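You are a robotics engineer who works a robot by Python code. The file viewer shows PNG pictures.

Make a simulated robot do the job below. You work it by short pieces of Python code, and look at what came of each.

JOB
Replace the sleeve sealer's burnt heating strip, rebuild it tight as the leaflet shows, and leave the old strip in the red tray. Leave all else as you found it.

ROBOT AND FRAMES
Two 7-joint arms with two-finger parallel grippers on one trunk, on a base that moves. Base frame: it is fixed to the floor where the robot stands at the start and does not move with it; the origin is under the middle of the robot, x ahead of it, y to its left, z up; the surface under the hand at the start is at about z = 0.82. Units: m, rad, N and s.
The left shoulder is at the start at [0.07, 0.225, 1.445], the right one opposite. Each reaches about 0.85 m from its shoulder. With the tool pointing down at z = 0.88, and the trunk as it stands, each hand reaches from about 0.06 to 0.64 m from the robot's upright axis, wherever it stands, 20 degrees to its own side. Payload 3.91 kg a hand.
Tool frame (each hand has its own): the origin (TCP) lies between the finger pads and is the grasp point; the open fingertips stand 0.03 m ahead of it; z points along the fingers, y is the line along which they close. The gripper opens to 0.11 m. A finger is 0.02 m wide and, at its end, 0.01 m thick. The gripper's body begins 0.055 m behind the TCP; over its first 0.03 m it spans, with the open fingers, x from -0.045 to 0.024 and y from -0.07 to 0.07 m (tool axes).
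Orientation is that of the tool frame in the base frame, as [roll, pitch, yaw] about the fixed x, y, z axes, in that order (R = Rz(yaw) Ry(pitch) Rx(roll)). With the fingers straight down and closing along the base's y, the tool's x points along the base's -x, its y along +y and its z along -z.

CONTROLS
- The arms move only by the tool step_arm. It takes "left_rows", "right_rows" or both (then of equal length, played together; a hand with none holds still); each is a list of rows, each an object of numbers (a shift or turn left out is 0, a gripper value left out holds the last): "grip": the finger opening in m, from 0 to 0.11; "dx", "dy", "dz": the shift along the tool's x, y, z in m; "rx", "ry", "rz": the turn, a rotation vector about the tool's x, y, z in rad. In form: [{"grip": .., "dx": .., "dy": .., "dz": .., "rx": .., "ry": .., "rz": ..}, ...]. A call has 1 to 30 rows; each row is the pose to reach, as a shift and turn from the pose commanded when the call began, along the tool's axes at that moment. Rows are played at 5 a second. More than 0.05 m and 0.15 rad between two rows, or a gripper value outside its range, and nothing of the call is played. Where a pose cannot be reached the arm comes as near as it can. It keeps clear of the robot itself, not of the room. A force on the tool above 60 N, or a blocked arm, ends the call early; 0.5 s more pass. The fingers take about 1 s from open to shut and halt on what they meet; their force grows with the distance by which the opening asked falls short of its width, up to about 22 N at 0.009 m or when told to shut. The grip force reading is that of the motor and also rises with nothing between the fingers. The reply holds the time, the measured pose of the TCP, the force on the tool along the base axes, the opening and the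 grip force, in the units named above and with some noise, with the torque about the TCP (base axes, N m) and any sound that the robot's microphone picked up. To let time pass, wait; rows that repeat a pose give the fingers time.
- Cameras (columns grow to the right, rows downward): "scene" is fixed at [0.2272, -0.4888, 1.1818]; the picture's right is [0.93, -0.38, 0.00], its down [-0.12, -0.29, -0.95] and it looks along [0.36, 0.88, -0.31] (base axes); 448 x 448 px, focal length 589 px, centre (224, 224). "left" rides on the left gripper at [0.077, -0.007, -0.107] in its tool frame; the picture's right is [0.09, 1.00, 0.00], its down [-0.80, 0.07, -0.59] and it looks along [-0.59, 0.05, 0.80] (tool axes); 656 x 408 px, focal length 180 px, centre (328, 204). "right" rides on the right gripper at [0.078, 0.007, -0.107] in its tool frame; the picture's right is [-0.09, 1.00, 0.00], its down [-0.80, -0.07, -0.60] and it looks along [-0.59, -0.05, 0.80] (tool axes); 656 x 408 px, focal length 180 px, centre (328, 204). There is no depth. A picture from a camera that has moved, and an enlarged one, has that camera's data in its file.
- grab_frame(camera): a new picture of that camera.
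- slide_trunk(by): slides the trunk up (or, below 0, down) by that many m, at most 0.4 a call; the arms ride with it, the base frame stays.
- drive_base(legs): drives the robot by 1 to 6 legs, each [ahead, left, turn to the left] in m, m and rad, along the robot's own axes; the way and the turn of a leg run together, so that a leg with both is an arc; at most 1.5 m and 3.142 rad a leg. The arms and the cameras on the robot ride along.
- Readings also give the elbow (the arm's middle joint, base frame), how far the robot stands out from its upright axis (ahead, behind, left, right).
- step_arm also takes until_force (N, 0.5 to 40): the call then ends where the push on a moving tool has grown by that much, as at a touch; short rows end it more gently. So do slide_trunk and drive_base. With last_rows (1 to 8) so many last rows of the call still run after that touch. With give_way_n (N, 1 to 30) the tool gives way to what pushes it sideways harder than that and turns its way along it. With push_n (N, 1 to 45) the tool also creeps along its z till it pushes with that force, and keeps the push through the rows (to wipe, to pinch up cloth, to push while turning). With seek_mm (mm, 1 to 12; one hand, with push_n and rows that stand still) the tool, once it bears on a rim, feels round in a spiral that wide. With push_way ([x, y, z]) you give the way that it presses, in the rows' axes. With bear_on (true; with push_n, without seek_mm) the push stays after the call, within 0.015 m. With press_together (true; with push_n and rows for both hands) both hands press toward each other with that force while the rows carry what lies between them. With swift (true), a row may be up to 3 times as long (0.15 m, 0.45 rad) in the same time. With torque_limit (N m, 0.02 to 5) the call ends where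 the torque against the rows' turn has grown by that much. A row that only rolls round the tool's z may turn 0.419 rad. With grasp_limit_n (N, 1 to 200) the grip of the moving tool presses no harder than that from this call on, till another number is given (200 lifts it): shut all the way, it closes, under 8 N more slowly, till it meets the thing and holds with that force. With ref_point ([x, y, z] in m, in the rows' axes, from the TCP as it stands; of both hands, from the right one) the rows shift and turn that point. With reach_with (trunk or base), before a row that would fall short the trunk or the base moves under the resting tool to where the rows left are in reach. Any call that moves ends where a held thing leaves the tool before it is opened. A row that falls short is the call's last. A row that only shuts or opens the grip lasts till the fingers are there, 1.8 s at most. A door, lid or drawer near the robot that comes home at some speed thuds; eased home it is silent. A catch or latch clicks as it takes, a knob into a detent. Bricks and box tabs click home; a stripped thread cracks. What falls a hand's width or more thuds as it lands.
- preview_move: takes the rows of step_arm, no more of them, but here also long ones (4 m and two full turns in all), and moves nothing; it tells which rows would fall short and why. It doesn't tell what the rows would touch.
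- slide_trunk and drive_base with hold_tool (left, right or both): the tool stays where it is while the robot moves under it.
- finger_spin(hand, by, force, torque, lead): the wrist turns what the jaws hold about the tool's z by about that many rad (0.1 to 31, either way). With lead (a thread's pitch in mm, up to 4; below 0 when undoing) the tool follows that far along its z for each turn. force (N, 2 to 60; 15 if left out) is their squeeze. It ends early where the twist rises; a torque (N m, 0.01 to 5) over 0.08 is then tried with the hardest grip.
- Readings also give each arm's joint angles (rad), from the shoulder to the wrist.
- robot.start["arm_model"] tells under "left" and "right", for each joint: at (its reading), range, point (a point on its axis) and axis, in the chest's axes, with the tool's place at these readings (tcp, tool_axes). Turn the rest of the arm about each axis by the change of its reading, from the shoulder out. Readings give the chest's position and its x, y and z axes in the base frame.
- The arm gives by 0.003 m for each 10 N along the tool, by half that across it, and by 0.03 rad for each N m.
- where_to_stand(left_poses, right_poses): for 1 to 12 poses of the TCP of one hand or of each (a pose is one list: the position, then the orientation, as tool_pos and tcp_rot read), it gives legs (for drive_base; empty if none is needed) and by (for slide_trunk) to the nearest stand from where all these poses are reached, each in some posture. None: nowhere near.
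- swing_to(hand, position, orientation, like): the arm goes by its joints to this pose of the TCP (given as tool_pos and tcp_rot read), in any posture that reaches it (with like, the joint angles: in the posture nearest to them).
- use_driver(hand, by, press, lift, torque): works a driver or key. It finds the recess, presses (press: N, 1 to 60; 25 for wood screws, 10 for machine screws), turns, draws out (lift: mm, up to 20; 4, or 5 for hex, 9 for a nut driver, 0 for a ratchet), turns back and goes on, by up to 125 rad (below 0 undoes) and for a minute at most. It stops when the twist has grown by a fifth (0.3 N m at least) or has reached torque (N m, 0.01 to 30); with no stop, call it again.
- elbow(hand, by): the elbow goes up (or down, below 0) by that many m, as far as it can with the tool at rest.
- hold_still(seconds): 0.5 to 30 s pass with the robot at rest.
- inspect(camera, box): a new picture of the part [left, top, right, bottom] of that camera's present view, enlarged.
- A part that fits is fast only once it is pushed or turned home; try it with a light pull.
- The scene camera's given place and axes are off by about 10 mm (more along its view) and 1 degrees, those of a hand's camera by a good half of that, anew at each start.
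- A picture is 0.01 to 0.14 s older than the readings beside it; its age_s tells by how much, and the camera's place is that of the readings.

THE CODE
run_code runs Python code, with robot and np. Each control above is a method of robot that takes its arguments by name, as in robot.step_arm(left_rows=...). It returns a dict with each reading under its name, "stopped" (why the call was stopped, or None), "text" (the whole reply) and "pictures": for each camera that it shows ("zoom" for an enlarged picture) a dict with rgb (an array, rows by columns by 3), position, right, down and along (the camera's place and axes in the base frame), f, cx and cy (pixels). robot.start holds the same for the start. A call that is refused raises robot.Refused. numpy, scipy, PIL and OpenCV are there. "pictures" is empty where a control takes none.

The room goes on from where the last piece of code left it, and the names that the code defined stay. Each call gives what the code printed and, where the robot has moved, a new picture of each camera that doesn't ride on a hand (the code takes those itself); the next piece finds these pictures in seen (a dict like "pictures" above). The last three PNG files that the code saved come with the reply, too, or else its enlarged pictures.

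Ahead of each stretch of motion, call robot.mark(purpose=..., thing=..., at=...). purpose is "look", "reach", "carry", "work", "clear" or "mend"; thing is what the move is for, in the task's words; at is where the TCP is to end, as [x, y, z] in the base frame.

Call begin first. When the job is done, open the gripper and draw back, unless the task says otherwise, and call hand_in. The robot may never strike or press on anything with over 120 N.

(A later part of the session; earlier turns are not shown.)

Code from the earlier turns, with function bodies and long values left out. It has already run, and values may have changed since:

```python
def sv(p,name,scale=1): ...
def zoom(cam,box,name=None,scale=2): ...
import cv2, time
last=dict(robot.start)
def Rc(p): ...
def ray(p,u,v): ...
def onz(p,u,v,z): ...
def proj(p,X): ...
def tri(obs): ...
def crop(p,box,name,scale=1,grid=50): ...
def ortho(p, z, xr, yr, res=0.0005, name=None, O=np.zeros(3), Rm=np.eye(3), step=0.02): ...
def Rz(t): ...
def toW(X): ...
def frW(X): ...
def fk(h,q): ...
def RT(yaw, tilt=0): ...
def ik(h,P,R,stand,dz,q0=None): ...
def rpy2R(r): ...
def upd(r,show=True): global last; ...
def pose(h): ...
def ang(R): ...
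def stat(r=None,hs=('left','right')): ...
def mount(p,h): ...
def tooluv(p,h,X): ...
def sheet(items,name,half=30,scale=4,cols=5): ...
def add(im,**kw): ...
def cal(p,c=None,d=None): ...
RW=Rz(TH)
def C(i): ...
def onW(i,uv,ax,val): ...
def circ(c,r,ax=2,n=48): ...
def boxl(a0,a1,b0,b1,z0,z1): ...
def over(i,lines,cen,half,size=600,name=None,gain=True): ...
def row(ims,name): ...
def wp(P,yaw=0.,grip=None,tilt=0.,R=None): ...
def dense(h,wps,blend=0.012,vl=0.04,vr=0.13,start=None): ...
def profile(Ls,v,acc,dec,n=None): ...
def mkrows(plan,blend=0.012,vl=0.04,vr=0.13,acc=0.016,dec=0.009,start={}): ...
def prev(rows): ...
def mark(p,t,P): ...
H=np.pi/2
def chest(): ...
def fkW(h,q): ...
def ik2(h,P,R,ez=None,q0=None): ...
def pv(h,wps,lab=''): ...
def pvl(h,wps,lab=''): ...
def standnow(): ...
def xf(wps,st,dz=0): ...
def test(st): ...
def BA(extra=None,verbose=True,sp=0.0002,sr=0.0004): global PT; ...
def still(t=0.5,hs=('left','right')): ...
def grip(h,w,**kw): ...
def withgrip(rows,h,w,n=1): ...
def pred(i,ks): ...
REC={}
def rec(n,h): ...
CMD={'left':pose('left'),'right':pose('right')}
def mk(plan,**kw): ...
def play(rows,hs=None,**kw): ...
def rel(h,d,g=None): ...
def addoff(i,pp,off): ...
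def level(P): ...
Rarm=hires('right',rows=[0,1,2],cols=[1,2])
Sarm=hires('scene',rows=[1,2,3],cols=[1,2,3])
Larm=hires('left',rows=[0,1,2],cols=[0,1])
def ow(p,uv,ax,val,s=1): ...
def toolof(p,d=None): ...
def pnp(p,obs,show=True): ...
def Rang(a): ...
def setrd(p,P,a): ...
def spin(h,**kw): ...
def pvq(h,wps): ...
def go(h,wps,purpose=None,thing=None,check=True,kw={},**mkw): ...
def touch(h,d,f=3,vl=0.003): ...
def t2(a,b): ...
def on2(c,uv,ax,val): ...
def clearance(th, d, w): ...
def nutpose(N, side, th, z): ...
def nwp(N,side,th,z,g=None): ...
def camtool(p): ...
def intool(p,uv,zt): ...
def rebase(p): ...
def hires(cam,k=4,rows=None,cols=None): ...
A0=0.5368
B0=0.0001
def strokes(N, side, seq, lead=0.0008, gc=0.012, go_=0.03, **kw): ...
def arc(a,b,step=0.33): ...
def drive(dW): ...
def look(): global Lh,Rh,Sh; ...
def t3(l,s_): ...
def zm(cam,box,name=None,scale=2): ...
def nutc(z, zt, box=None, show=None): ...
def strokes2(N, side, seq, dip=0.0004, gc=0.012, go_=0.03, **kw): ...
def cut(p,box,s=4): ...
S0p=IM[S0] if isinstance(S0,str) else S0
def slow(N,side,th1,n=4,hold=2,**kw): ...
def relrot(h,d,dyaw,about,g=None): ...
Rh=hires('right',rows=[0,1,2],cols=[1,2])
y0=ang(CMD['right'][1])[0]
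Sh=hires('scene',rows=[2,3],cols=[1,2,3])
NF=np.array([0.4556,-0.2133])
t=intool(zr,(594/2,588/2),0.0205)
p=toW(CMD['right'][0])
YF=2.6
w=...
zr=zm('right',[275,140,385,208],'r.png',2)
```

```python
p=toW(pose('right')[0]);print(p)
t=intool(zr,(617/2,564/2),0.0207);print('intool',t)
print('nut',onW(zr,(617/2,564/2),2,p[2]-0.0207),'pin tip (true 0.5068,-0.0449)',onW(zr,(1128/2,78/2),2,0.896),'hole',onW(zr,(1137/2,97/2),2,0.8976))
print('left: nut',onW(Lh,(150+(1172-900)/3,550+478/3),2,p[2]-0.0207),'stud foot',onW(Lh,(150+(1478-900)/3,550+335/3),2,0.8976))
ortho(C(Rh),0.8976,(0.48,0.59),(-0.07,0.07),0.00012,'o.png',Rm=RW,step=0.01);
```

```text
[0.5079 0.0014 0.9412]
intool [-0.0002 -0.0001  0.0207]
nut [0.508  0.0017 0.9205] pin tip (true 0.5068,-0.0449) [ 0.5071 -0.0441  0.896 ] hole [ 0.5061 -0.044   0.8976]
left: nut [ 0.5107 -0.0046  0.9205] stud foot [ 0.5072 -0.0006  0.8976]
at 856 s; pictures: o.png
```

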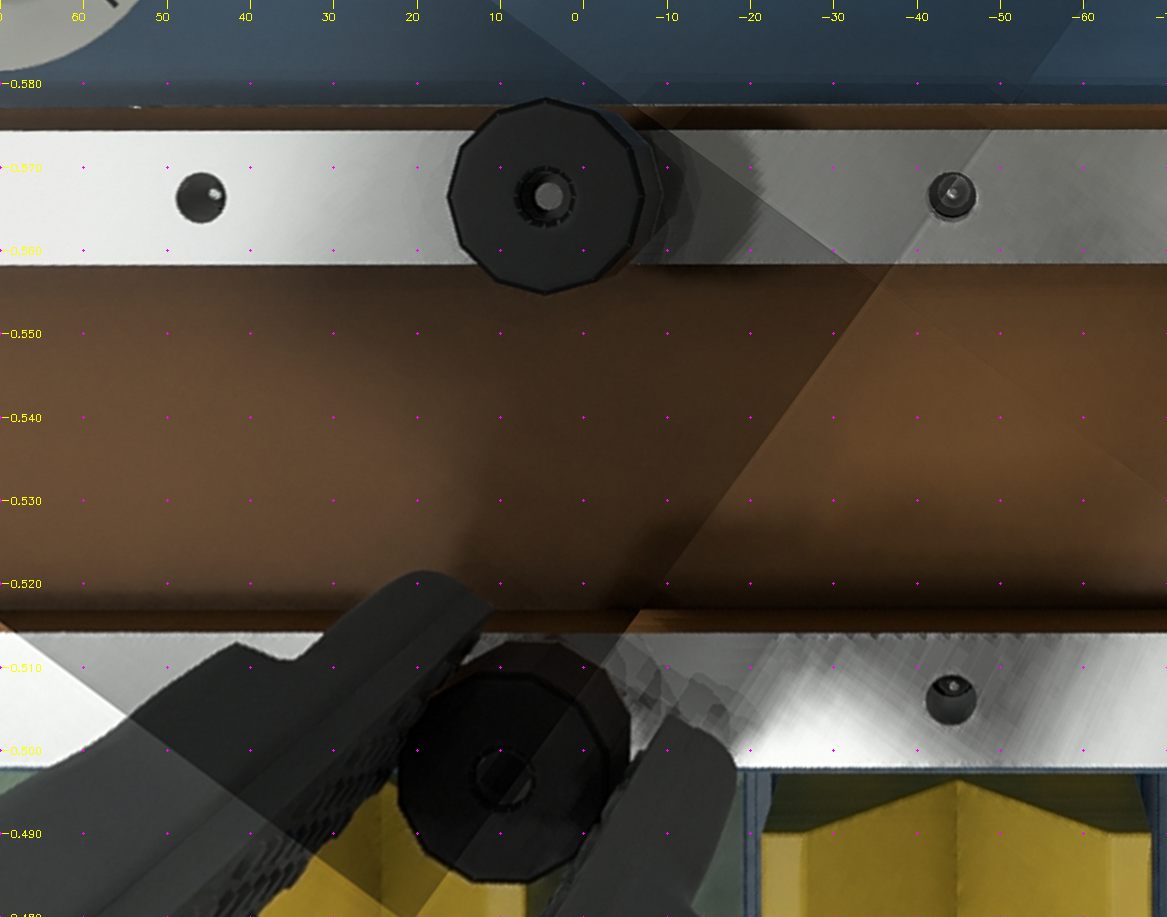

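```python
mark('carry','black nut (front)',[A0-0.03,B0,0.933])
r=play(mk({'right':[rel('right',[-0.0009,-0.0008,0.0]),rel('right',[-0.0009,-0.0008,-0.0115])]},vl=0.003,acc=0.0015,dec=0.002,blend=0.0005),until_force=6)
zr=zm('right',[275,140,385,208]);zl=zm('left',[30,140,140,208])
row([zr['rgb'],zl['rgb']],'s.png')
```

```text
t 857.0 stopped: stopped in row 5 (right hand): the force on the tool changed by as much as was asked; the commanded pose now lies on the row's line, as far along as the tool got
right joints allow a turn about the tool's z of: [5.934, -2.443] | stopped in row 5 (right hand): the force on the tool changed by as much as was asked; the commanded pose now lies on the row's line, as far along as the tool got
right W [0.5064 0.0015 0.9392] ang [ 2.5982  0.0012 -0.0058] F [-0.4 -0.5 -0.2] T [ 0.04 -0.04  0.02] w 0.0207 gf 21.5 q [ 0.08 -0.08 -0.4   1.48 -1.11 -1.61 -0.78]
  meas-cmd mm [0. 0. 0.] mrad [0. 0. 0.]
at 857 s; pictures: scene, s.png
```

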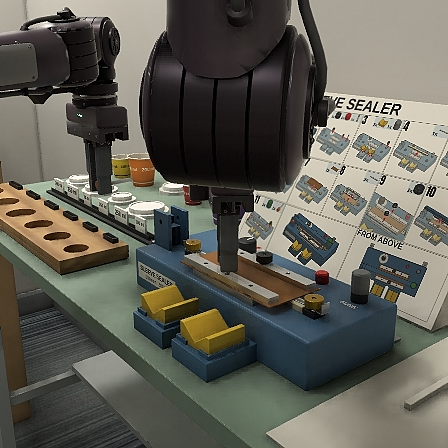

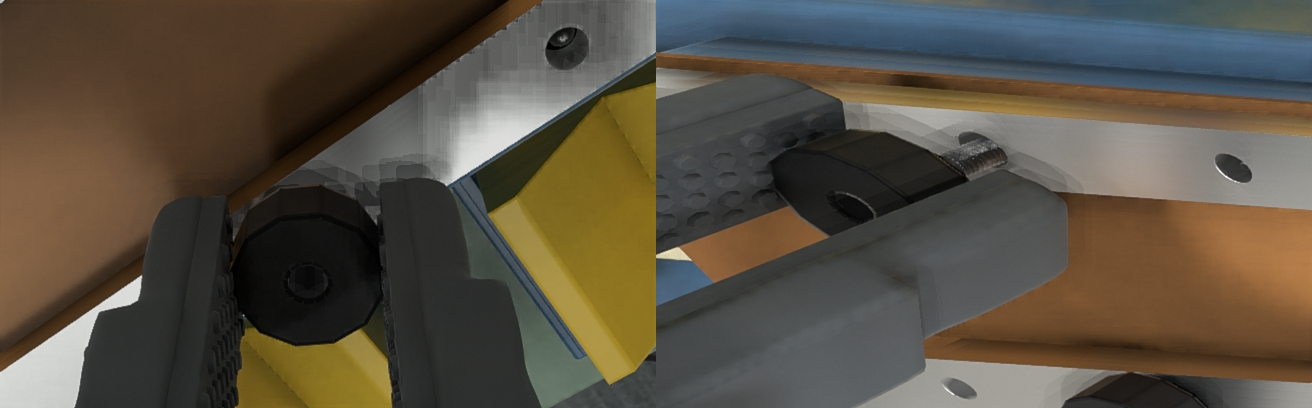

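```python
p=toW(pose('right')[0]);print(p)
print('nut',onW(zr,(308.5,282),2,p[2]-0.0215),'pin tip',onW(zr,(562.5,38),2,0.896),'hole',onW(zr,(566.5,47.5),2,0.8976))
look()
print(toW(pose('right')[0]))
ortho(C(Rh),0.896,(0.49,0.59),(-0.06,0.06),0.0001,'o.png',Rm=RW,step=0.005);
for z in (0.918,0.920,0.922): print('left: nut',onW(zl,(852-656,206),2,z))
print('stud foot',onW(zl,(990-656,153),2,0.8976))
crop(Sh,[850,1000,980,1130],'s.png',6,20)
```

```text
[0.5064 0.0015 0.9392]
nut [0.5058 0.0018 0.9177] pin tip [ 0.5064 -0.0443  0.896 ] hole [ 0.5055 -0.0441  0.8976]
[0.5065 0.0013 0.9392]
left: nut [ 0.5085 -0.0032  0.918 ]
left: nut [ 0.5072 -0.0001  0.92  ]
left: nut [0.506  0.0031 0.922 ]
stud foot [ 0.5074 -0.0005  0.8976]
at 857 s; pictures: scene, o.png, s.png
```

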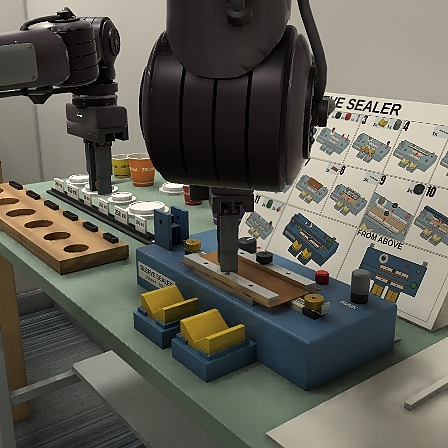

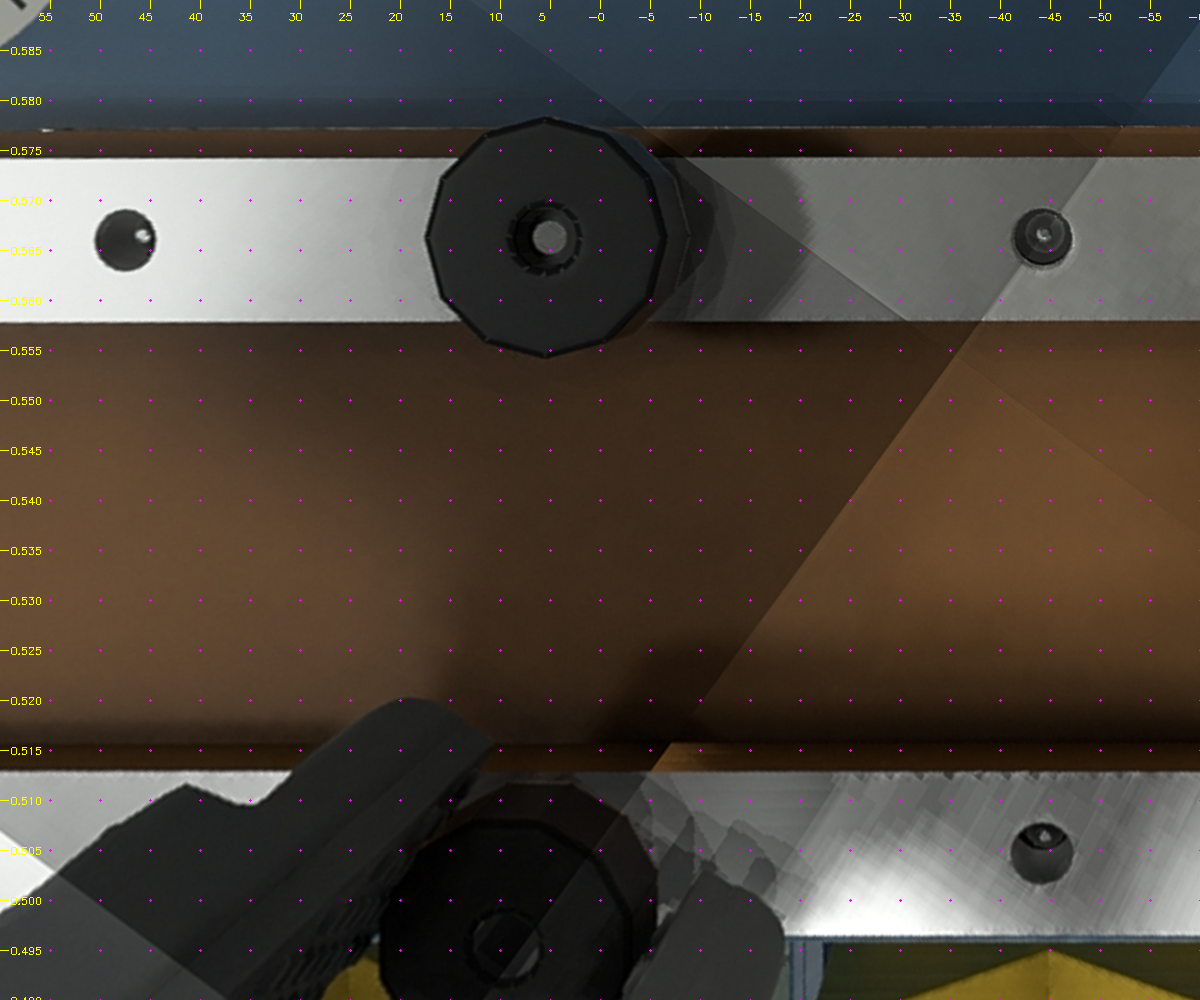

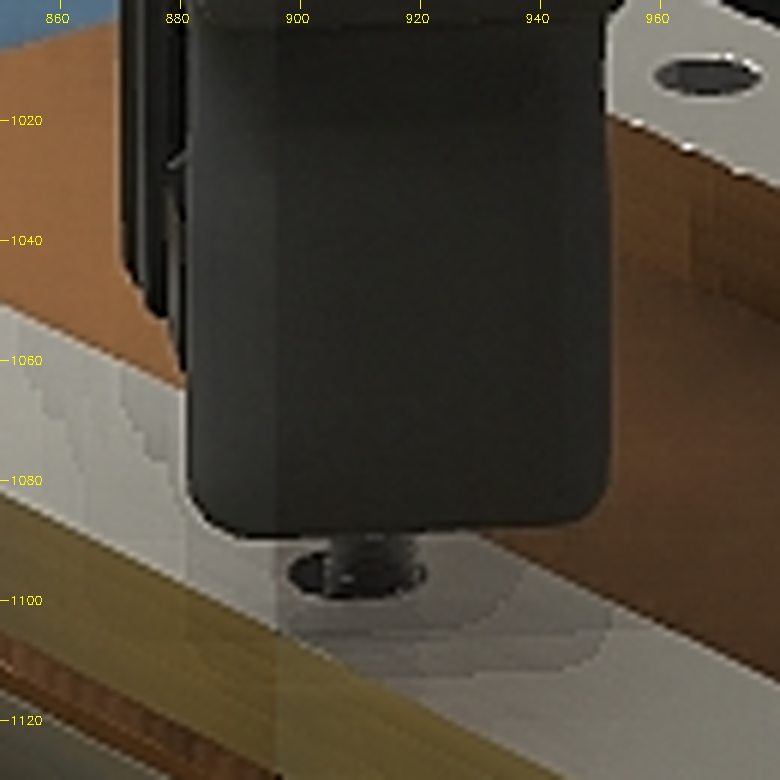

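```python
r=play(mk({'right':[rel('right',[0.0004,-0.001,0.0]),rel('right',[0.0004,-0.001,-0.009])]},vl=0.003,acc=0.0015,dec=0.002,blend=0.0005),until_force=6)
zr=zm('right',[275,140,385,208]);zl=zm('left',[30,140,140,208])
row([zr['rgb'],zl['rgb']],'s.png')
```

```text
t 858.7 stopped: stopped in row 4 (right hand): the force on the tool changed by as much as was asked; the commanded pose now lies on the row's line, as far along as the tool got
right joints allow a turn about the tool's z of: [5.934, -2.443] | stopped in row 4 (right hand): the force on the tool changed by as much as was asked; the commanded pose now lies on the row's line, as far along as the tool got
right W [0.5072 0.0012 0.94  ] ang [ 2.5982  0.0001 -0.0041] F [0.2 1.  0.6] T [ 0.02  0.03 -0.03] w 0.0207 gf 21.9 q [ 0.08 -0.08 -0.4   1.49 -1.11 -1.62 -0.78]
  meas-cmd mm [0. 0. 0.] mrad [0. 0. 0.]
at 859 s; pictures: scene, s.png
```

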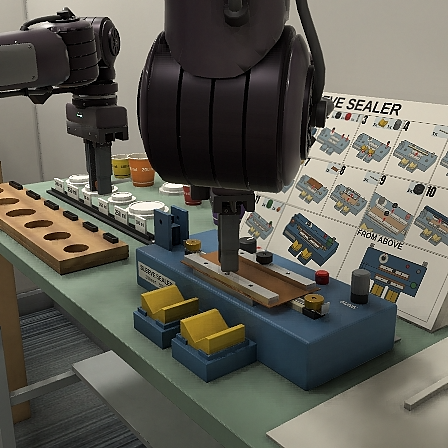

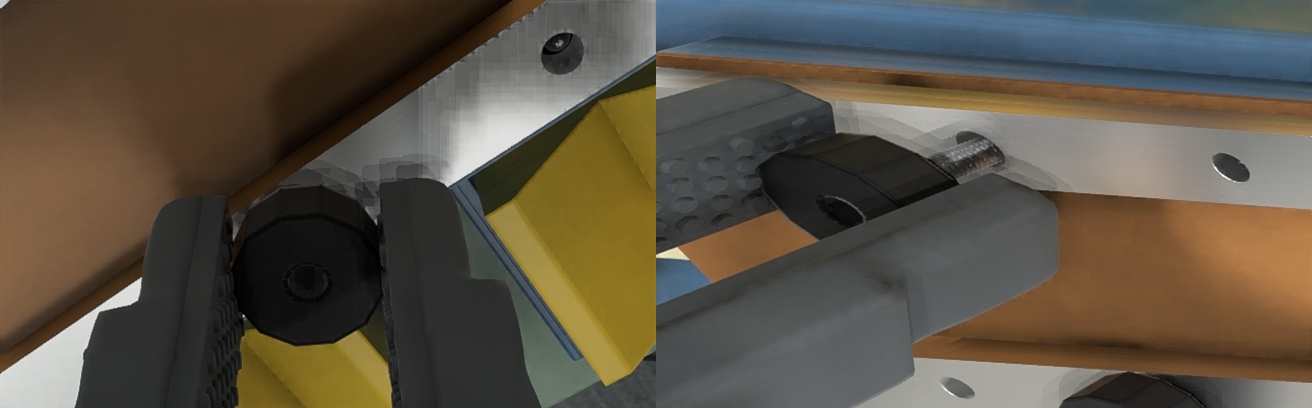

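```python
p=toW(pose('right')[0])
print('nut',onW(zr,(308.5,282),2,p[2]-0.0215),'pin tip',onW(zr,(559,43),2,0.896))
r=play({'right_rows':[{'dz':0.0},{'dz':0.0}]},push_n=7,seek_mm=2.5)
zr=zm('right',[275,140,385,208]);zl=zm('left',[30,140,140,208])
row([zr['rgb'],zl['rgb']],'s.png')
```

```text
nut [0.5066 0.0016 0.9185] pin tip [ 0.5066 -0.0437  0.896 ]
t 861.7 stopped: stopped in row 2 (right hand): it sank and bears again, or is held from two sides; the commanded pose is now the measured one
right joints allow a turn about the tool's z of: [5.061, -2.618] | the right tool went since the first touch: [-0.0011, 0.0007, -0.0069] | stopped in row 2 (right hand): it sank and bears again, or is held from two sides; the commanded pose is now the measured one
right W [0.506 0.    0.932] ang [ 2.5982 -0.0005 -0.0069] F [-1.4 -0.6  2.8] T [-0.05  0.1   0.  ] w 0.0207 gf 22.1 q [ 0.1  -0.05 -0.43  1.47 -1.09 -1.58 -0.77]
  meas-cmd mm [0. 0. 0.] mrad [0. 0. 0.]
at 862 s; pictures: scene, s.png
```

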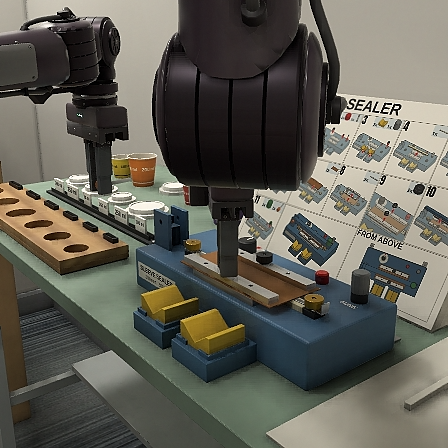

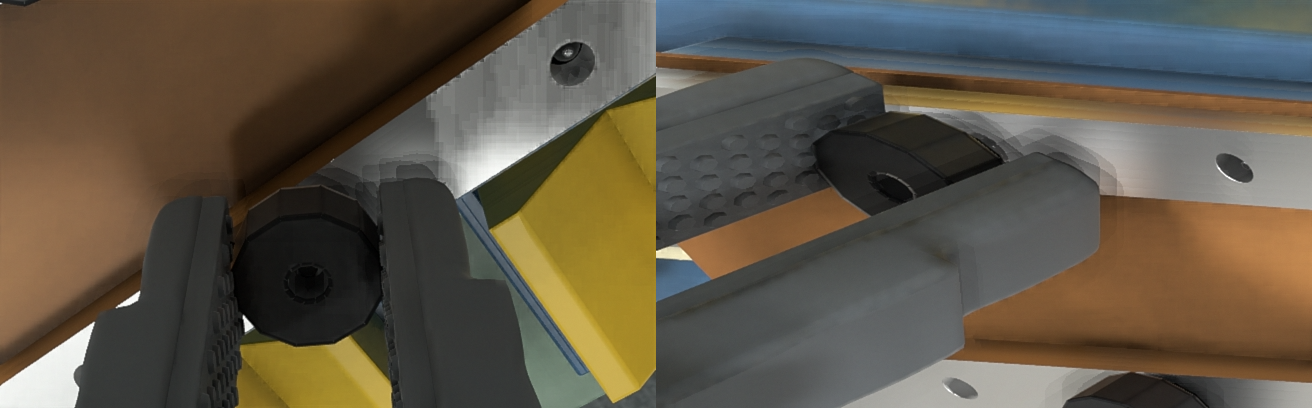

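```python
mark('work','black nut (front)',[A0-0.03,B0,0.9305])
r=spin('right',by=28,force=20,lead=0.8,torque=0.2)
tot=r.get('fingers rolled');print(tot)
zr=zm('right',[275,140,385,208]);zl=zm('left',[30,140,140,208])
row([zr['rgb'],zl['rgb']],'s.png')
```

```text
t 922.0 stopped: None
fingers rolled: 20.438 | strokes: 7
right W [ 0.5068 -0.0012  0.9305] ang [-2.138   0.0109 -0.0049] F [ 0.3 -0.3  0.5] T [-0.03  0.01 -0.03] w 0.0325 gf 0.0 q [ 0.08 -0.07 -0.79  1.47  1.07 -1.59  2.16]
20.438
at 922 s; pictures: scene, s.png
```

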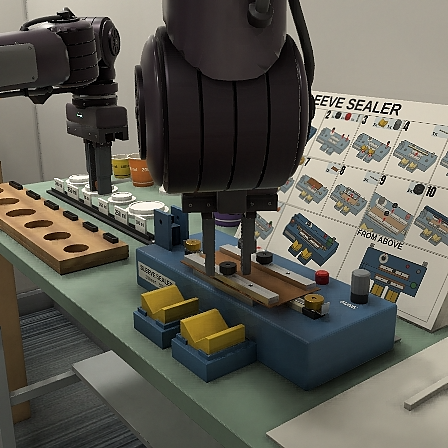

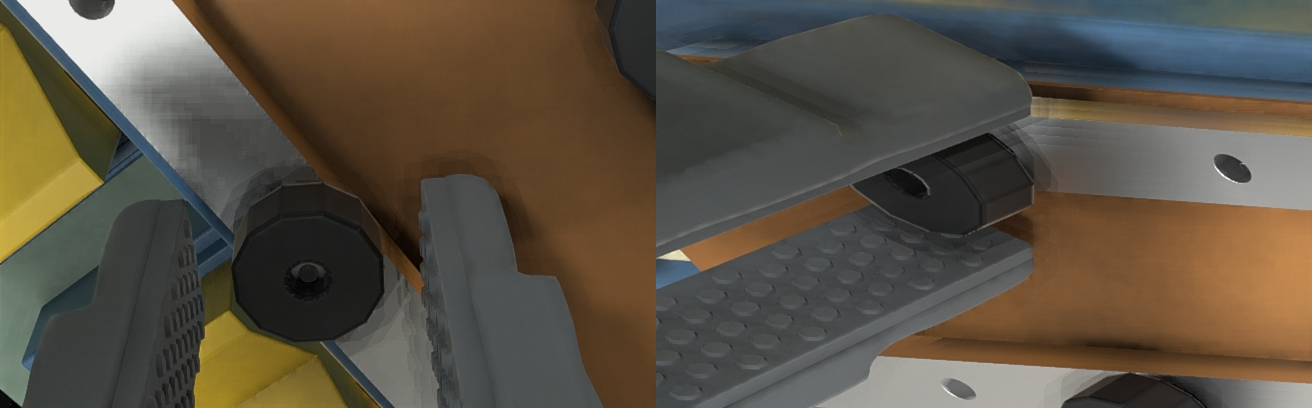

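```python
r=spin('right',by=8.5,force=22,lead=0.8,torque=0.2)
zr=zm('right',[275,140,385,208]);zs=zm('scene',[195,225,270,300])
row([zr['rgb'],cv2.resize(zs['rgb'],(408,408))],'s.png')
print(r['text'])
```

```text
t 953.5 stopped: the twist at the wrist rose to the torque asked for
fingers rolled: 4.712 | strokes: 4 | stopped: the twist at the wrist rose to the torque asked for
right W [ 0.5068 -0.0013  0.9302] ang [ 0.0443  0.0189 -0.0034] F [ 0.5 -0.7 -0.8] T [-0.04 -0.02  0.02] w 0.0325 gf 0.0 q [-0.   -0.02 -0.56  1.58 -0.16 -1.6   0.98]
clock: 953.5
left_tool_pos: [0.3854, 0.3907, 0.9817]
left_tcp_rot: [3.139, -0.001, -2.874]
left_ft_force: [0.2, -0.8, -0.5]
left_mean force: [-0.06, 0.16, -0.3]
left_torque: [0.0, 0.0, 0.0]
left_grip_width: 0.0166
left_grasp_force: 22.1
left_joint angles: [-0.045, 0.08, -0.038, 1.772, 0.478, -1.738, -0.726]
left_elbow: [0.094, 0.1866, 1.1332]
right_tool_pos: [0.4891, 0.1326, 0.9302]
right_tcp_rot: [-3.139, -0.019, -2.83]
right_ft_force: [0.7, -0.5, -0.8]
right_mean force: [0.11, -0.43, -0.25]
right_torque: [-0.03, -0.03, 0.02]
right_grip_width: 0.0325
right_grasp_force: 0.0
right_joint angles: [-0.005, -0.016, -0.564, 1.581, -0.161, -1.597, 0.977]
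right_elbow: [0.3448, -0.1953, 1.1342]
trunk travel left (down, up): [-0.932, 0.008]
robot x, y, heading: [0.1662, -0.0646, 0.563]
stands out: [0.48, 0.265, 0.327, 0.287]
chest position: [0.1659, -0.0609, 1.4361]
chest axes: [[0.8451, 0.5346, -0.0027], [-0.5346, 0.8451, -0.0008], [0.0019, 0.0021, 1.0]]
fingers rolled: 4.712
strokes: 4
stopped: the twist at the wrist rose to the torque asked for
at 954 s; pictures: scene, s.png
```

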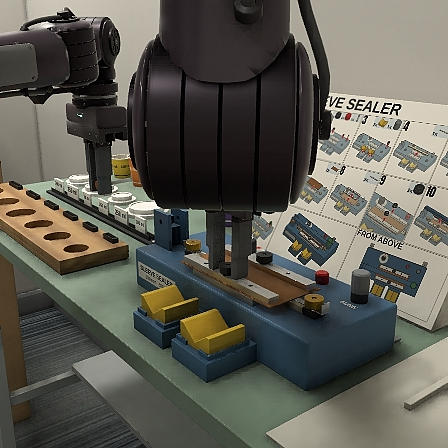

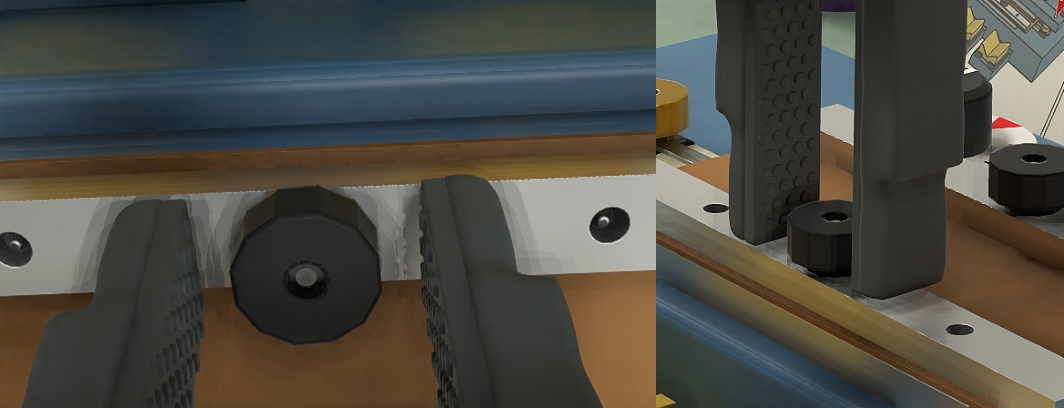

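```python
CMD['right']=pose('right');p=toW(CMD['right'][0]);y0=ang(CMD['right'][1])[0]
w=[wp([p[0],p[1],0.957],y0),wp([0.55,-0.20,0.975],-0.8),wp([0.74,-0.40,0.945],-H),wp([0.7732,-0.4102,0.925],-H),wp([0.7732,-0.4102,0.8778],-H),
   wp([0.774,-0.41,0.897],-H),wp([0.755,-0.41,0.935],-H),wp([0.60,-0.35,0.99],-H),wp([0.54,-0.10,0.997],-H),wp([0.5364,-0.005,0.99],-H),wp([0.5364,-0.005,0.9433],-H),wp([0.5364,-0.005,0.99],-H),wp([0.50,-0.15,1.0],-H)]
print(pvq('right',w))
print(REC['arm'][2],REC['armpark'][2], ang(REC['arm'][1]),ang(REC['armpark'][1]))
crop(Rarm,[656,0,1968,1224],'r.png',0.8,100)
crop(Sarm,[500,700,1500,1350],'s.png',1.2,100)
crop(Larm,[400,500,1312,1100],'l.png',1.2,100)
```

```text
.
[ 0.065 -0.038 -0.691  1.52   0.761 -1.59   1.796] [ 0.545  0.18   0.569  0.698  0.422 -1.22   0.89 ] [-1.57   -0.0016  0.008 ] [-1.571  -0.0006  0.009 ]
at 954 s; pictures: scene, r.png, s.png, l.png
```

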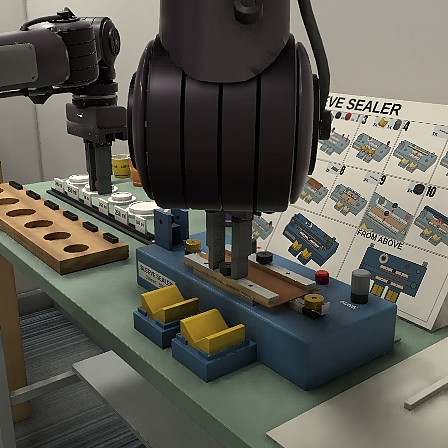

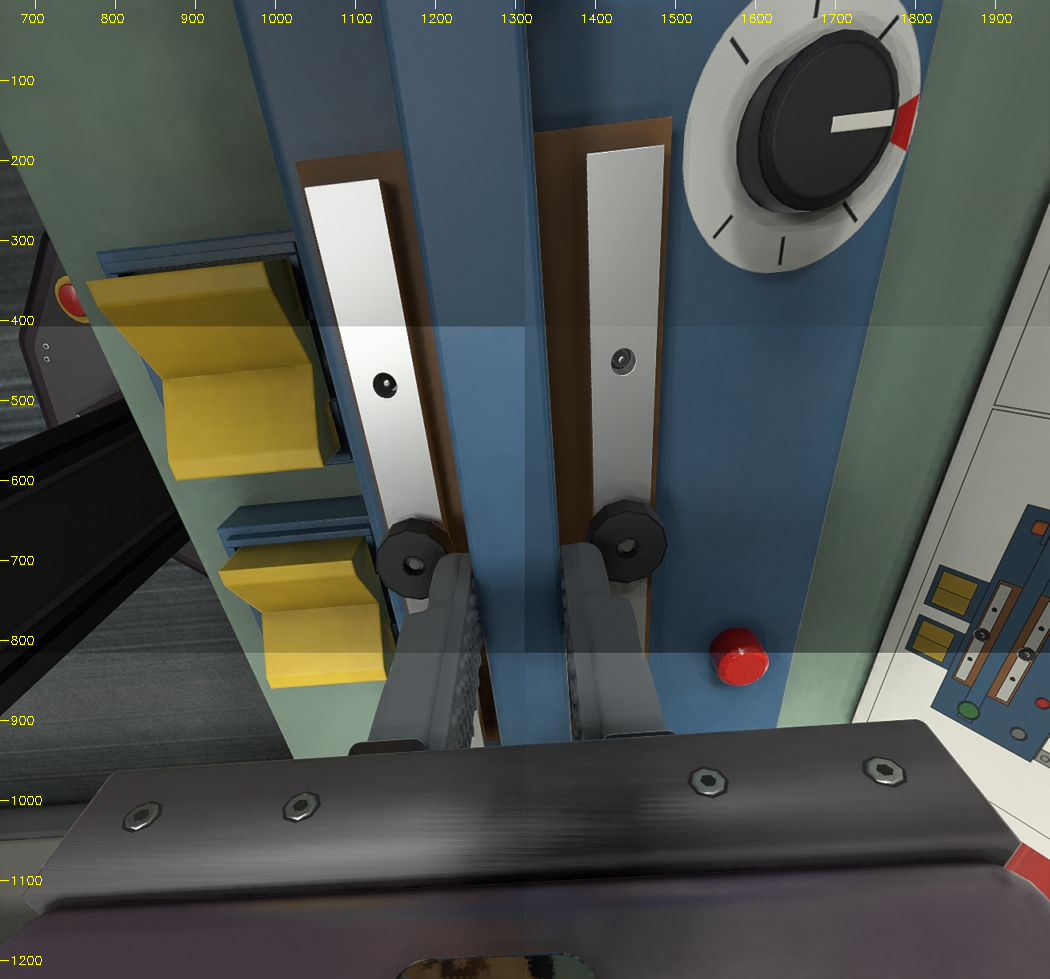

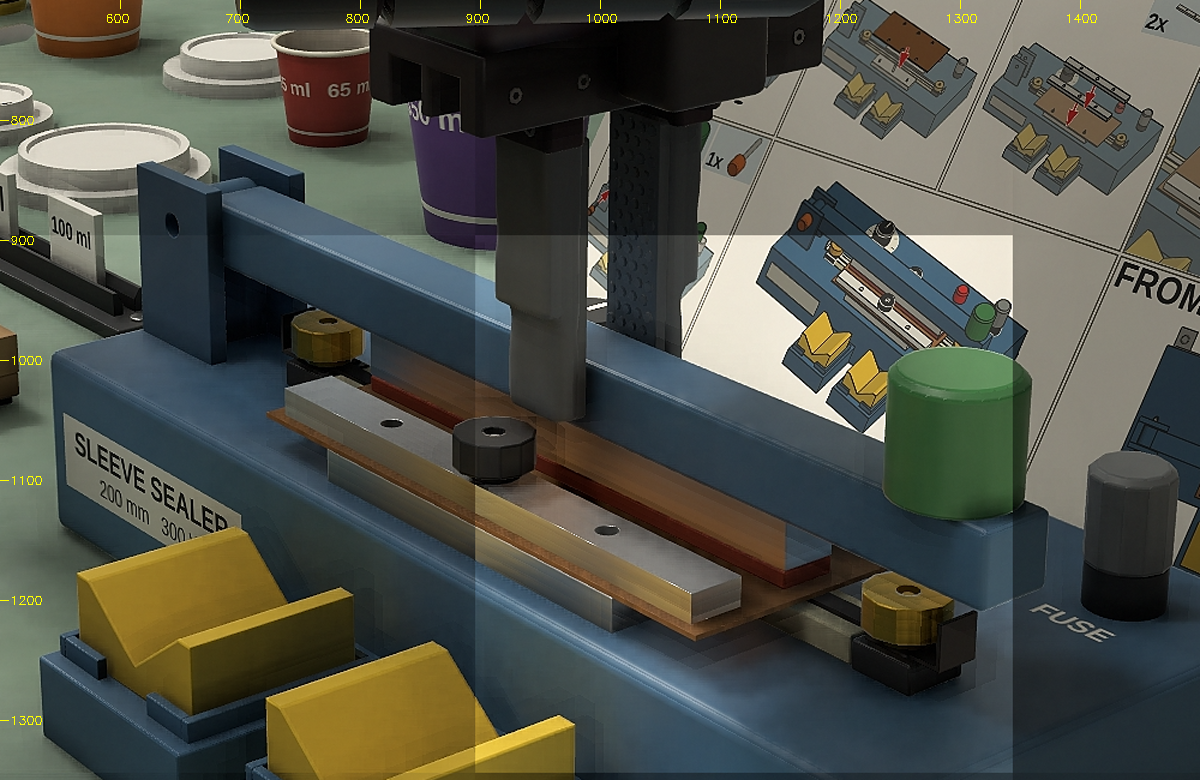

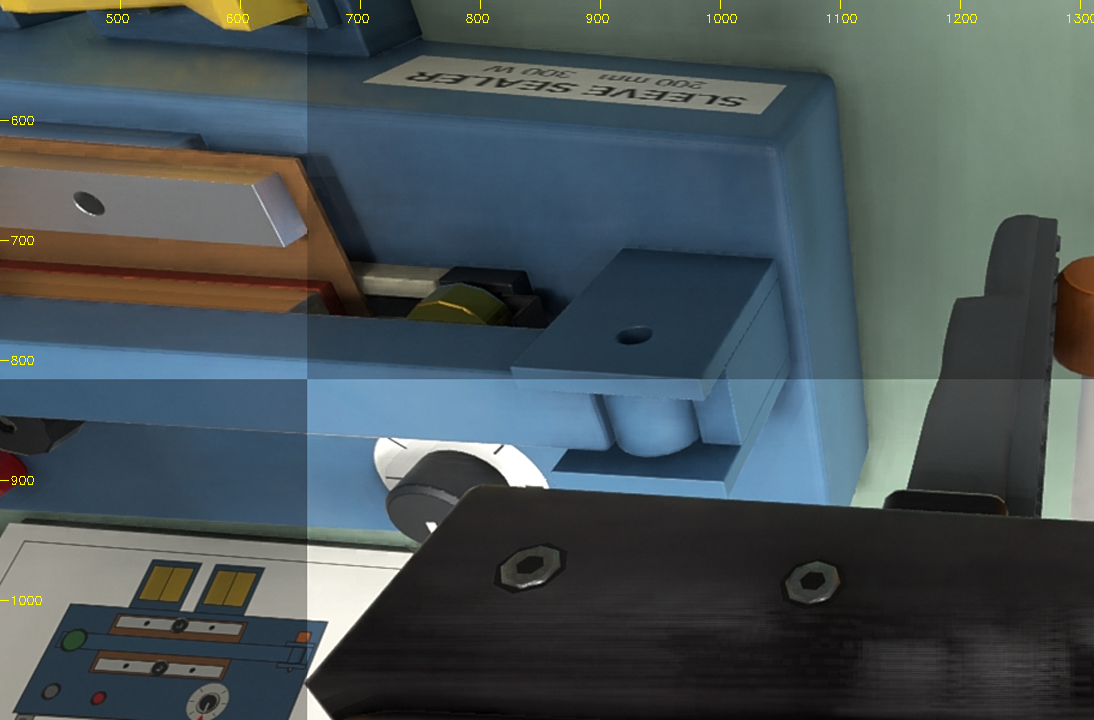

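```python
w=[wp([p[0],p[1],0.958],y0,0.033),wp([0.55,-0.20,0.975],-0.8,0.036),wp([0.745,-0.40,0.945],-H,0.036),wp([0.7732,-0.4102,0.925],-H,0.036),wp([0.7732,-0.4102,0.903],-H,0.036)]
go('right',w,'reach','sealer arm')
Rh=hires('right',rows=[0,1,2],cols=[1,2])
crop(Rh,[656,0,1968,1224],'r.png',0.8,100)
ortho(C(Rh),0.865,(0.73,0.82),(-0.50,-0.26),0.0002,'o.png',Rm=RW,step=0.01);
Sh=hires('scene',rows=[1,2,3],cols=[1,2,3]);row([cut(p_,[840,980,1140,1130],3) for p_ in (S0p,Sh)],'s.png')
```

```text
t 957.8 stopped: None
right joints allow a turn about the tool's z of: [4.014, -6.283]
right W [ 0.7747 -0.4107  0.9   ] ang [-1.565  -0.0016  0.002 ] F [-0.7  0.5 -0.7] T [0.   0.01 0.02] w 0.0357 gf 0.0 q [ 0.47  0.2   0.48  0.86  0.24 -1.36  1.11]
  meas-cmd mm [ 1.5 -0.5 -3. ] mrad [ 2.  -1.6  5.8]
at 958 s; pictures: scene, r.png, o.png, s.png
```

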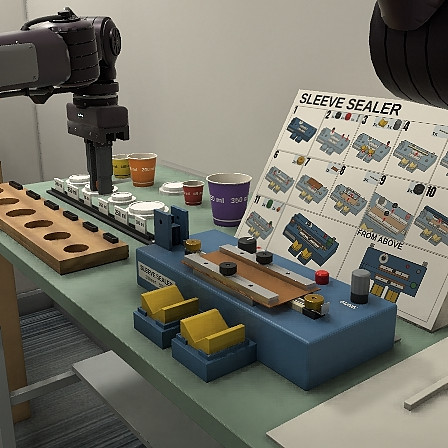

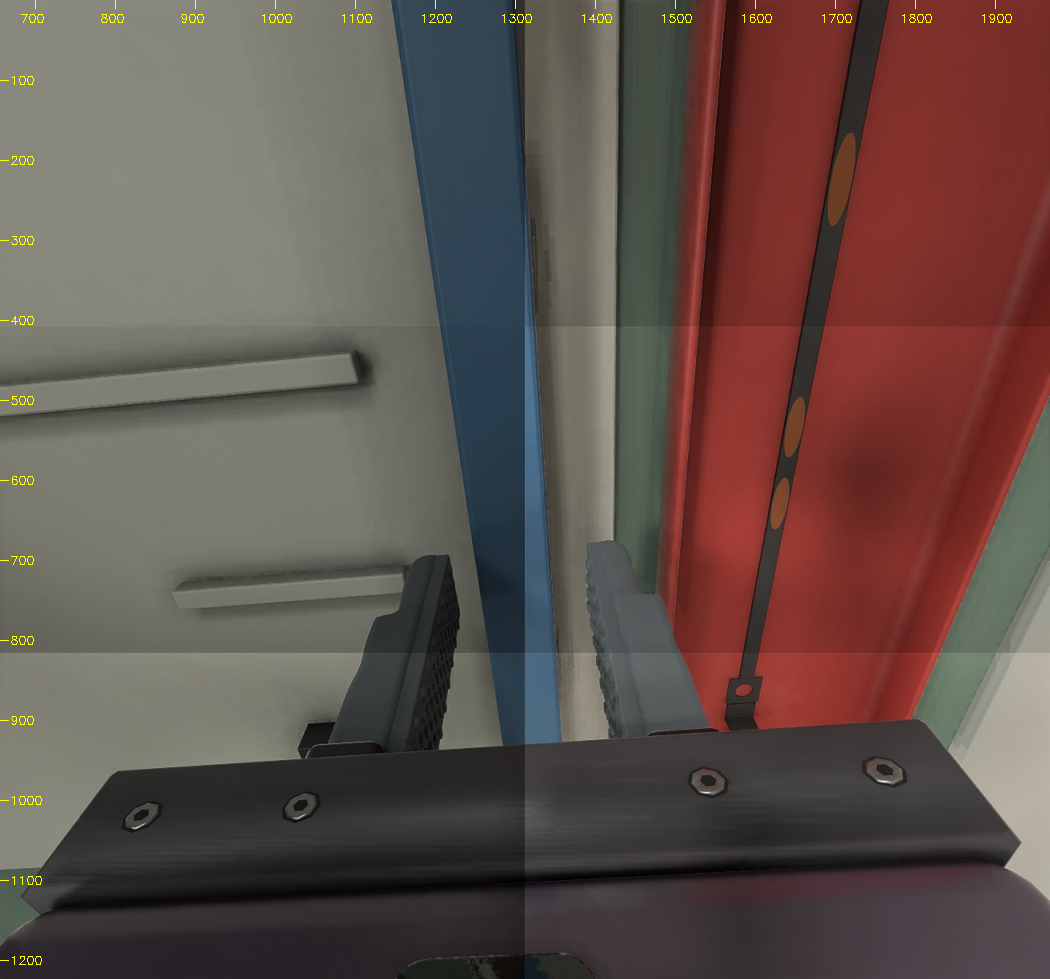

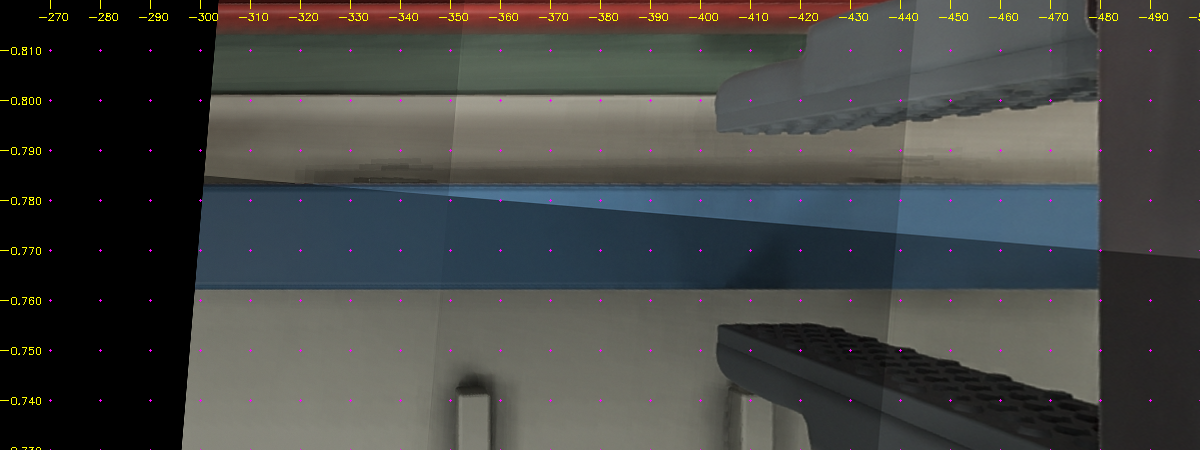

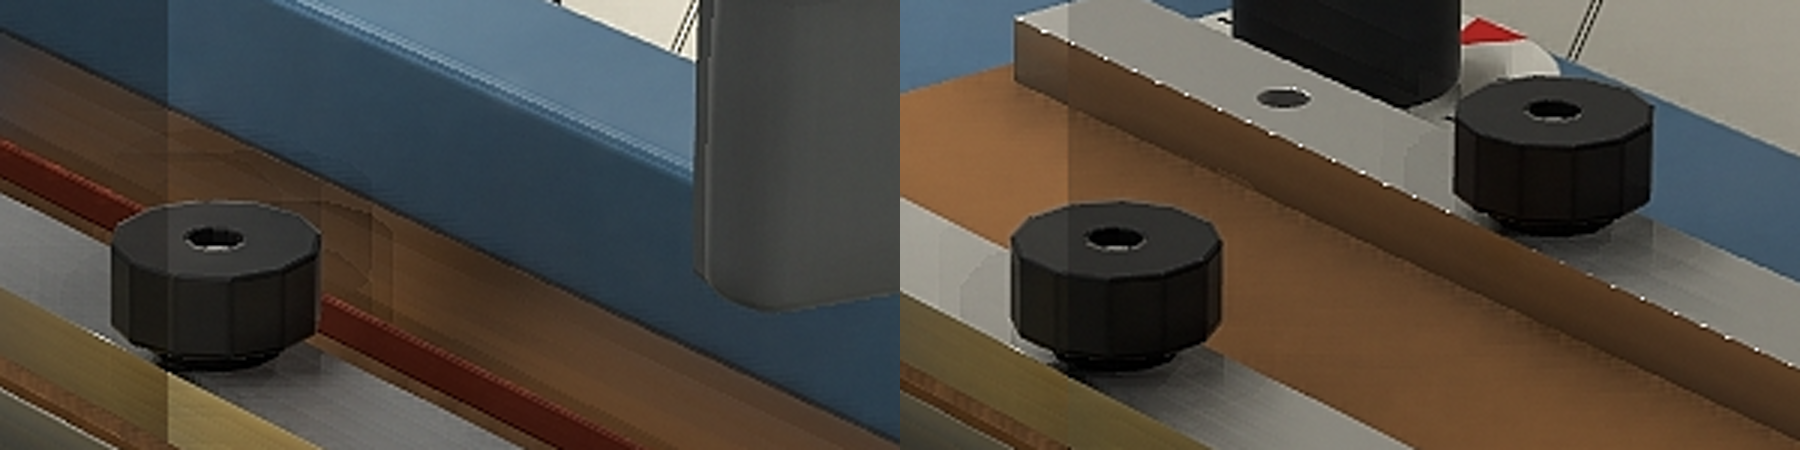

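```python
CMD['right']=pose('right')
go('right',[wp([0.7729,-0.4102,0.877],-H,0.036)],'reach','sealer arm')
grip('right',0.0)
rec('armpick','right')
Rh=hires('right',rows=[0,1,2],cols=[1,2])
row([cv2.resize(p_['rgb'][0:1000,856:1768],None,fx=0.8,fy=0.8) for p_ in (Rarm,Rh)],'r.png')
```

```text
t 959.4 stopped: None
right joints allow a turn about the tool's z of: [3.84, -5.76]
right W [ 0.7721 -0.4082  0.8789] ang [-1.572  -0.0006  0.004 ] F [ 0.3  0.  -0.3] T [ 0.   -0.03  0.02] w 0.0357 gf 0.0 q [ 0.49  0.2   0.5   0.77  0.23 -1.29  1.12]
  meas-cmd mm [-0.8  2.   1.9] mrad [ 4.  -0.6 -1.2]
t 960.4 stopped: None
right joints allow a turn about the tool's z of: [3.84, -5.76]
right W [ 0.7726 -0.4078  0.8785] ang [-1.572   0.0006  0.004 ] F [ 0.3 -0.4  0.2] T [0.1 0.  0. ] w 0.0218 gf 22.6 q [ 0.5   0.2   0.49  0.76  0.23 -1.29  1.12]
  meas-cmd mm [-0.3  2.4  1.5] mrad [ 4.   0.6 -1.2]
rec armpick [ 0.7726 -0.4078  0.8785] [-1.572   0.0006  0.004 ]
at 960 s; pictures: scene, r.png
```

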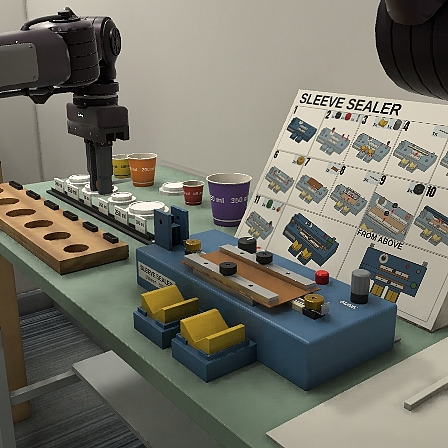

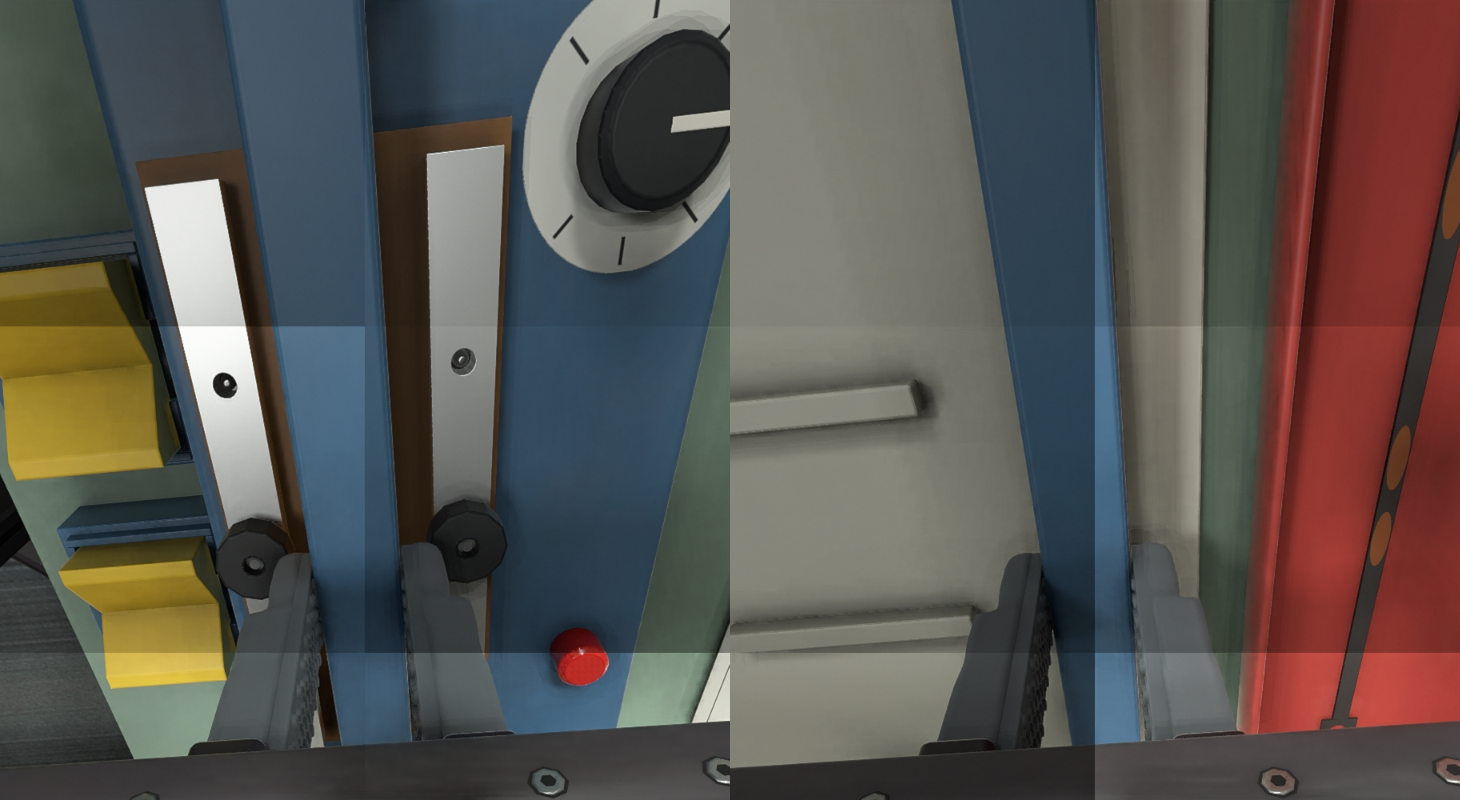

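```python
CMD['right']=pose('right');p=toW(CMD['right'][0])
w=[wp([p[0],p[1],0.912],-H),wp([0.755,-0.41,0.94],-H),wp([0.60,-0.35,0.99],-H),wp([0.54,-0.10,0.997],-H),wp([0.5366,-0.006,0.992],-H),wp([0.5366,-0.004,0.978],-H)]
go('right',w,'carry','sealer arm',vl=0.032,acc=0.008,dec=0.007)
look()
crop(Sh,[500,700,1500,1350],'s.png',1.2,100)
crop(Lh,[400,600,1200,1100],'l.png',1.5,100)
crop(Rh,[856,0,1768,1000],'r.png',0.8,100)
```

```text
t 966.1 stopped: None
right joints allow a turn about the tool's z of: [1.571, -2.269]
right W [ 0.5373 -0.0043  0.9777] ang [-1.574  -0.0016  0.001 ] F [-0.1  0.4 -2.5] T [ 0.04 -0.    0.  ] w 0.0218 gf 22.1 q [ 0.09  0.01 -0.69  1.64  0.48 -1.72  2.08]
  meas-cmd mm [ 0.7 -0.3 -0.3] mrad [ 1.  -1.6 -3.2]
at 967 s; pictures: scene, s.png, l.png, r.png
```

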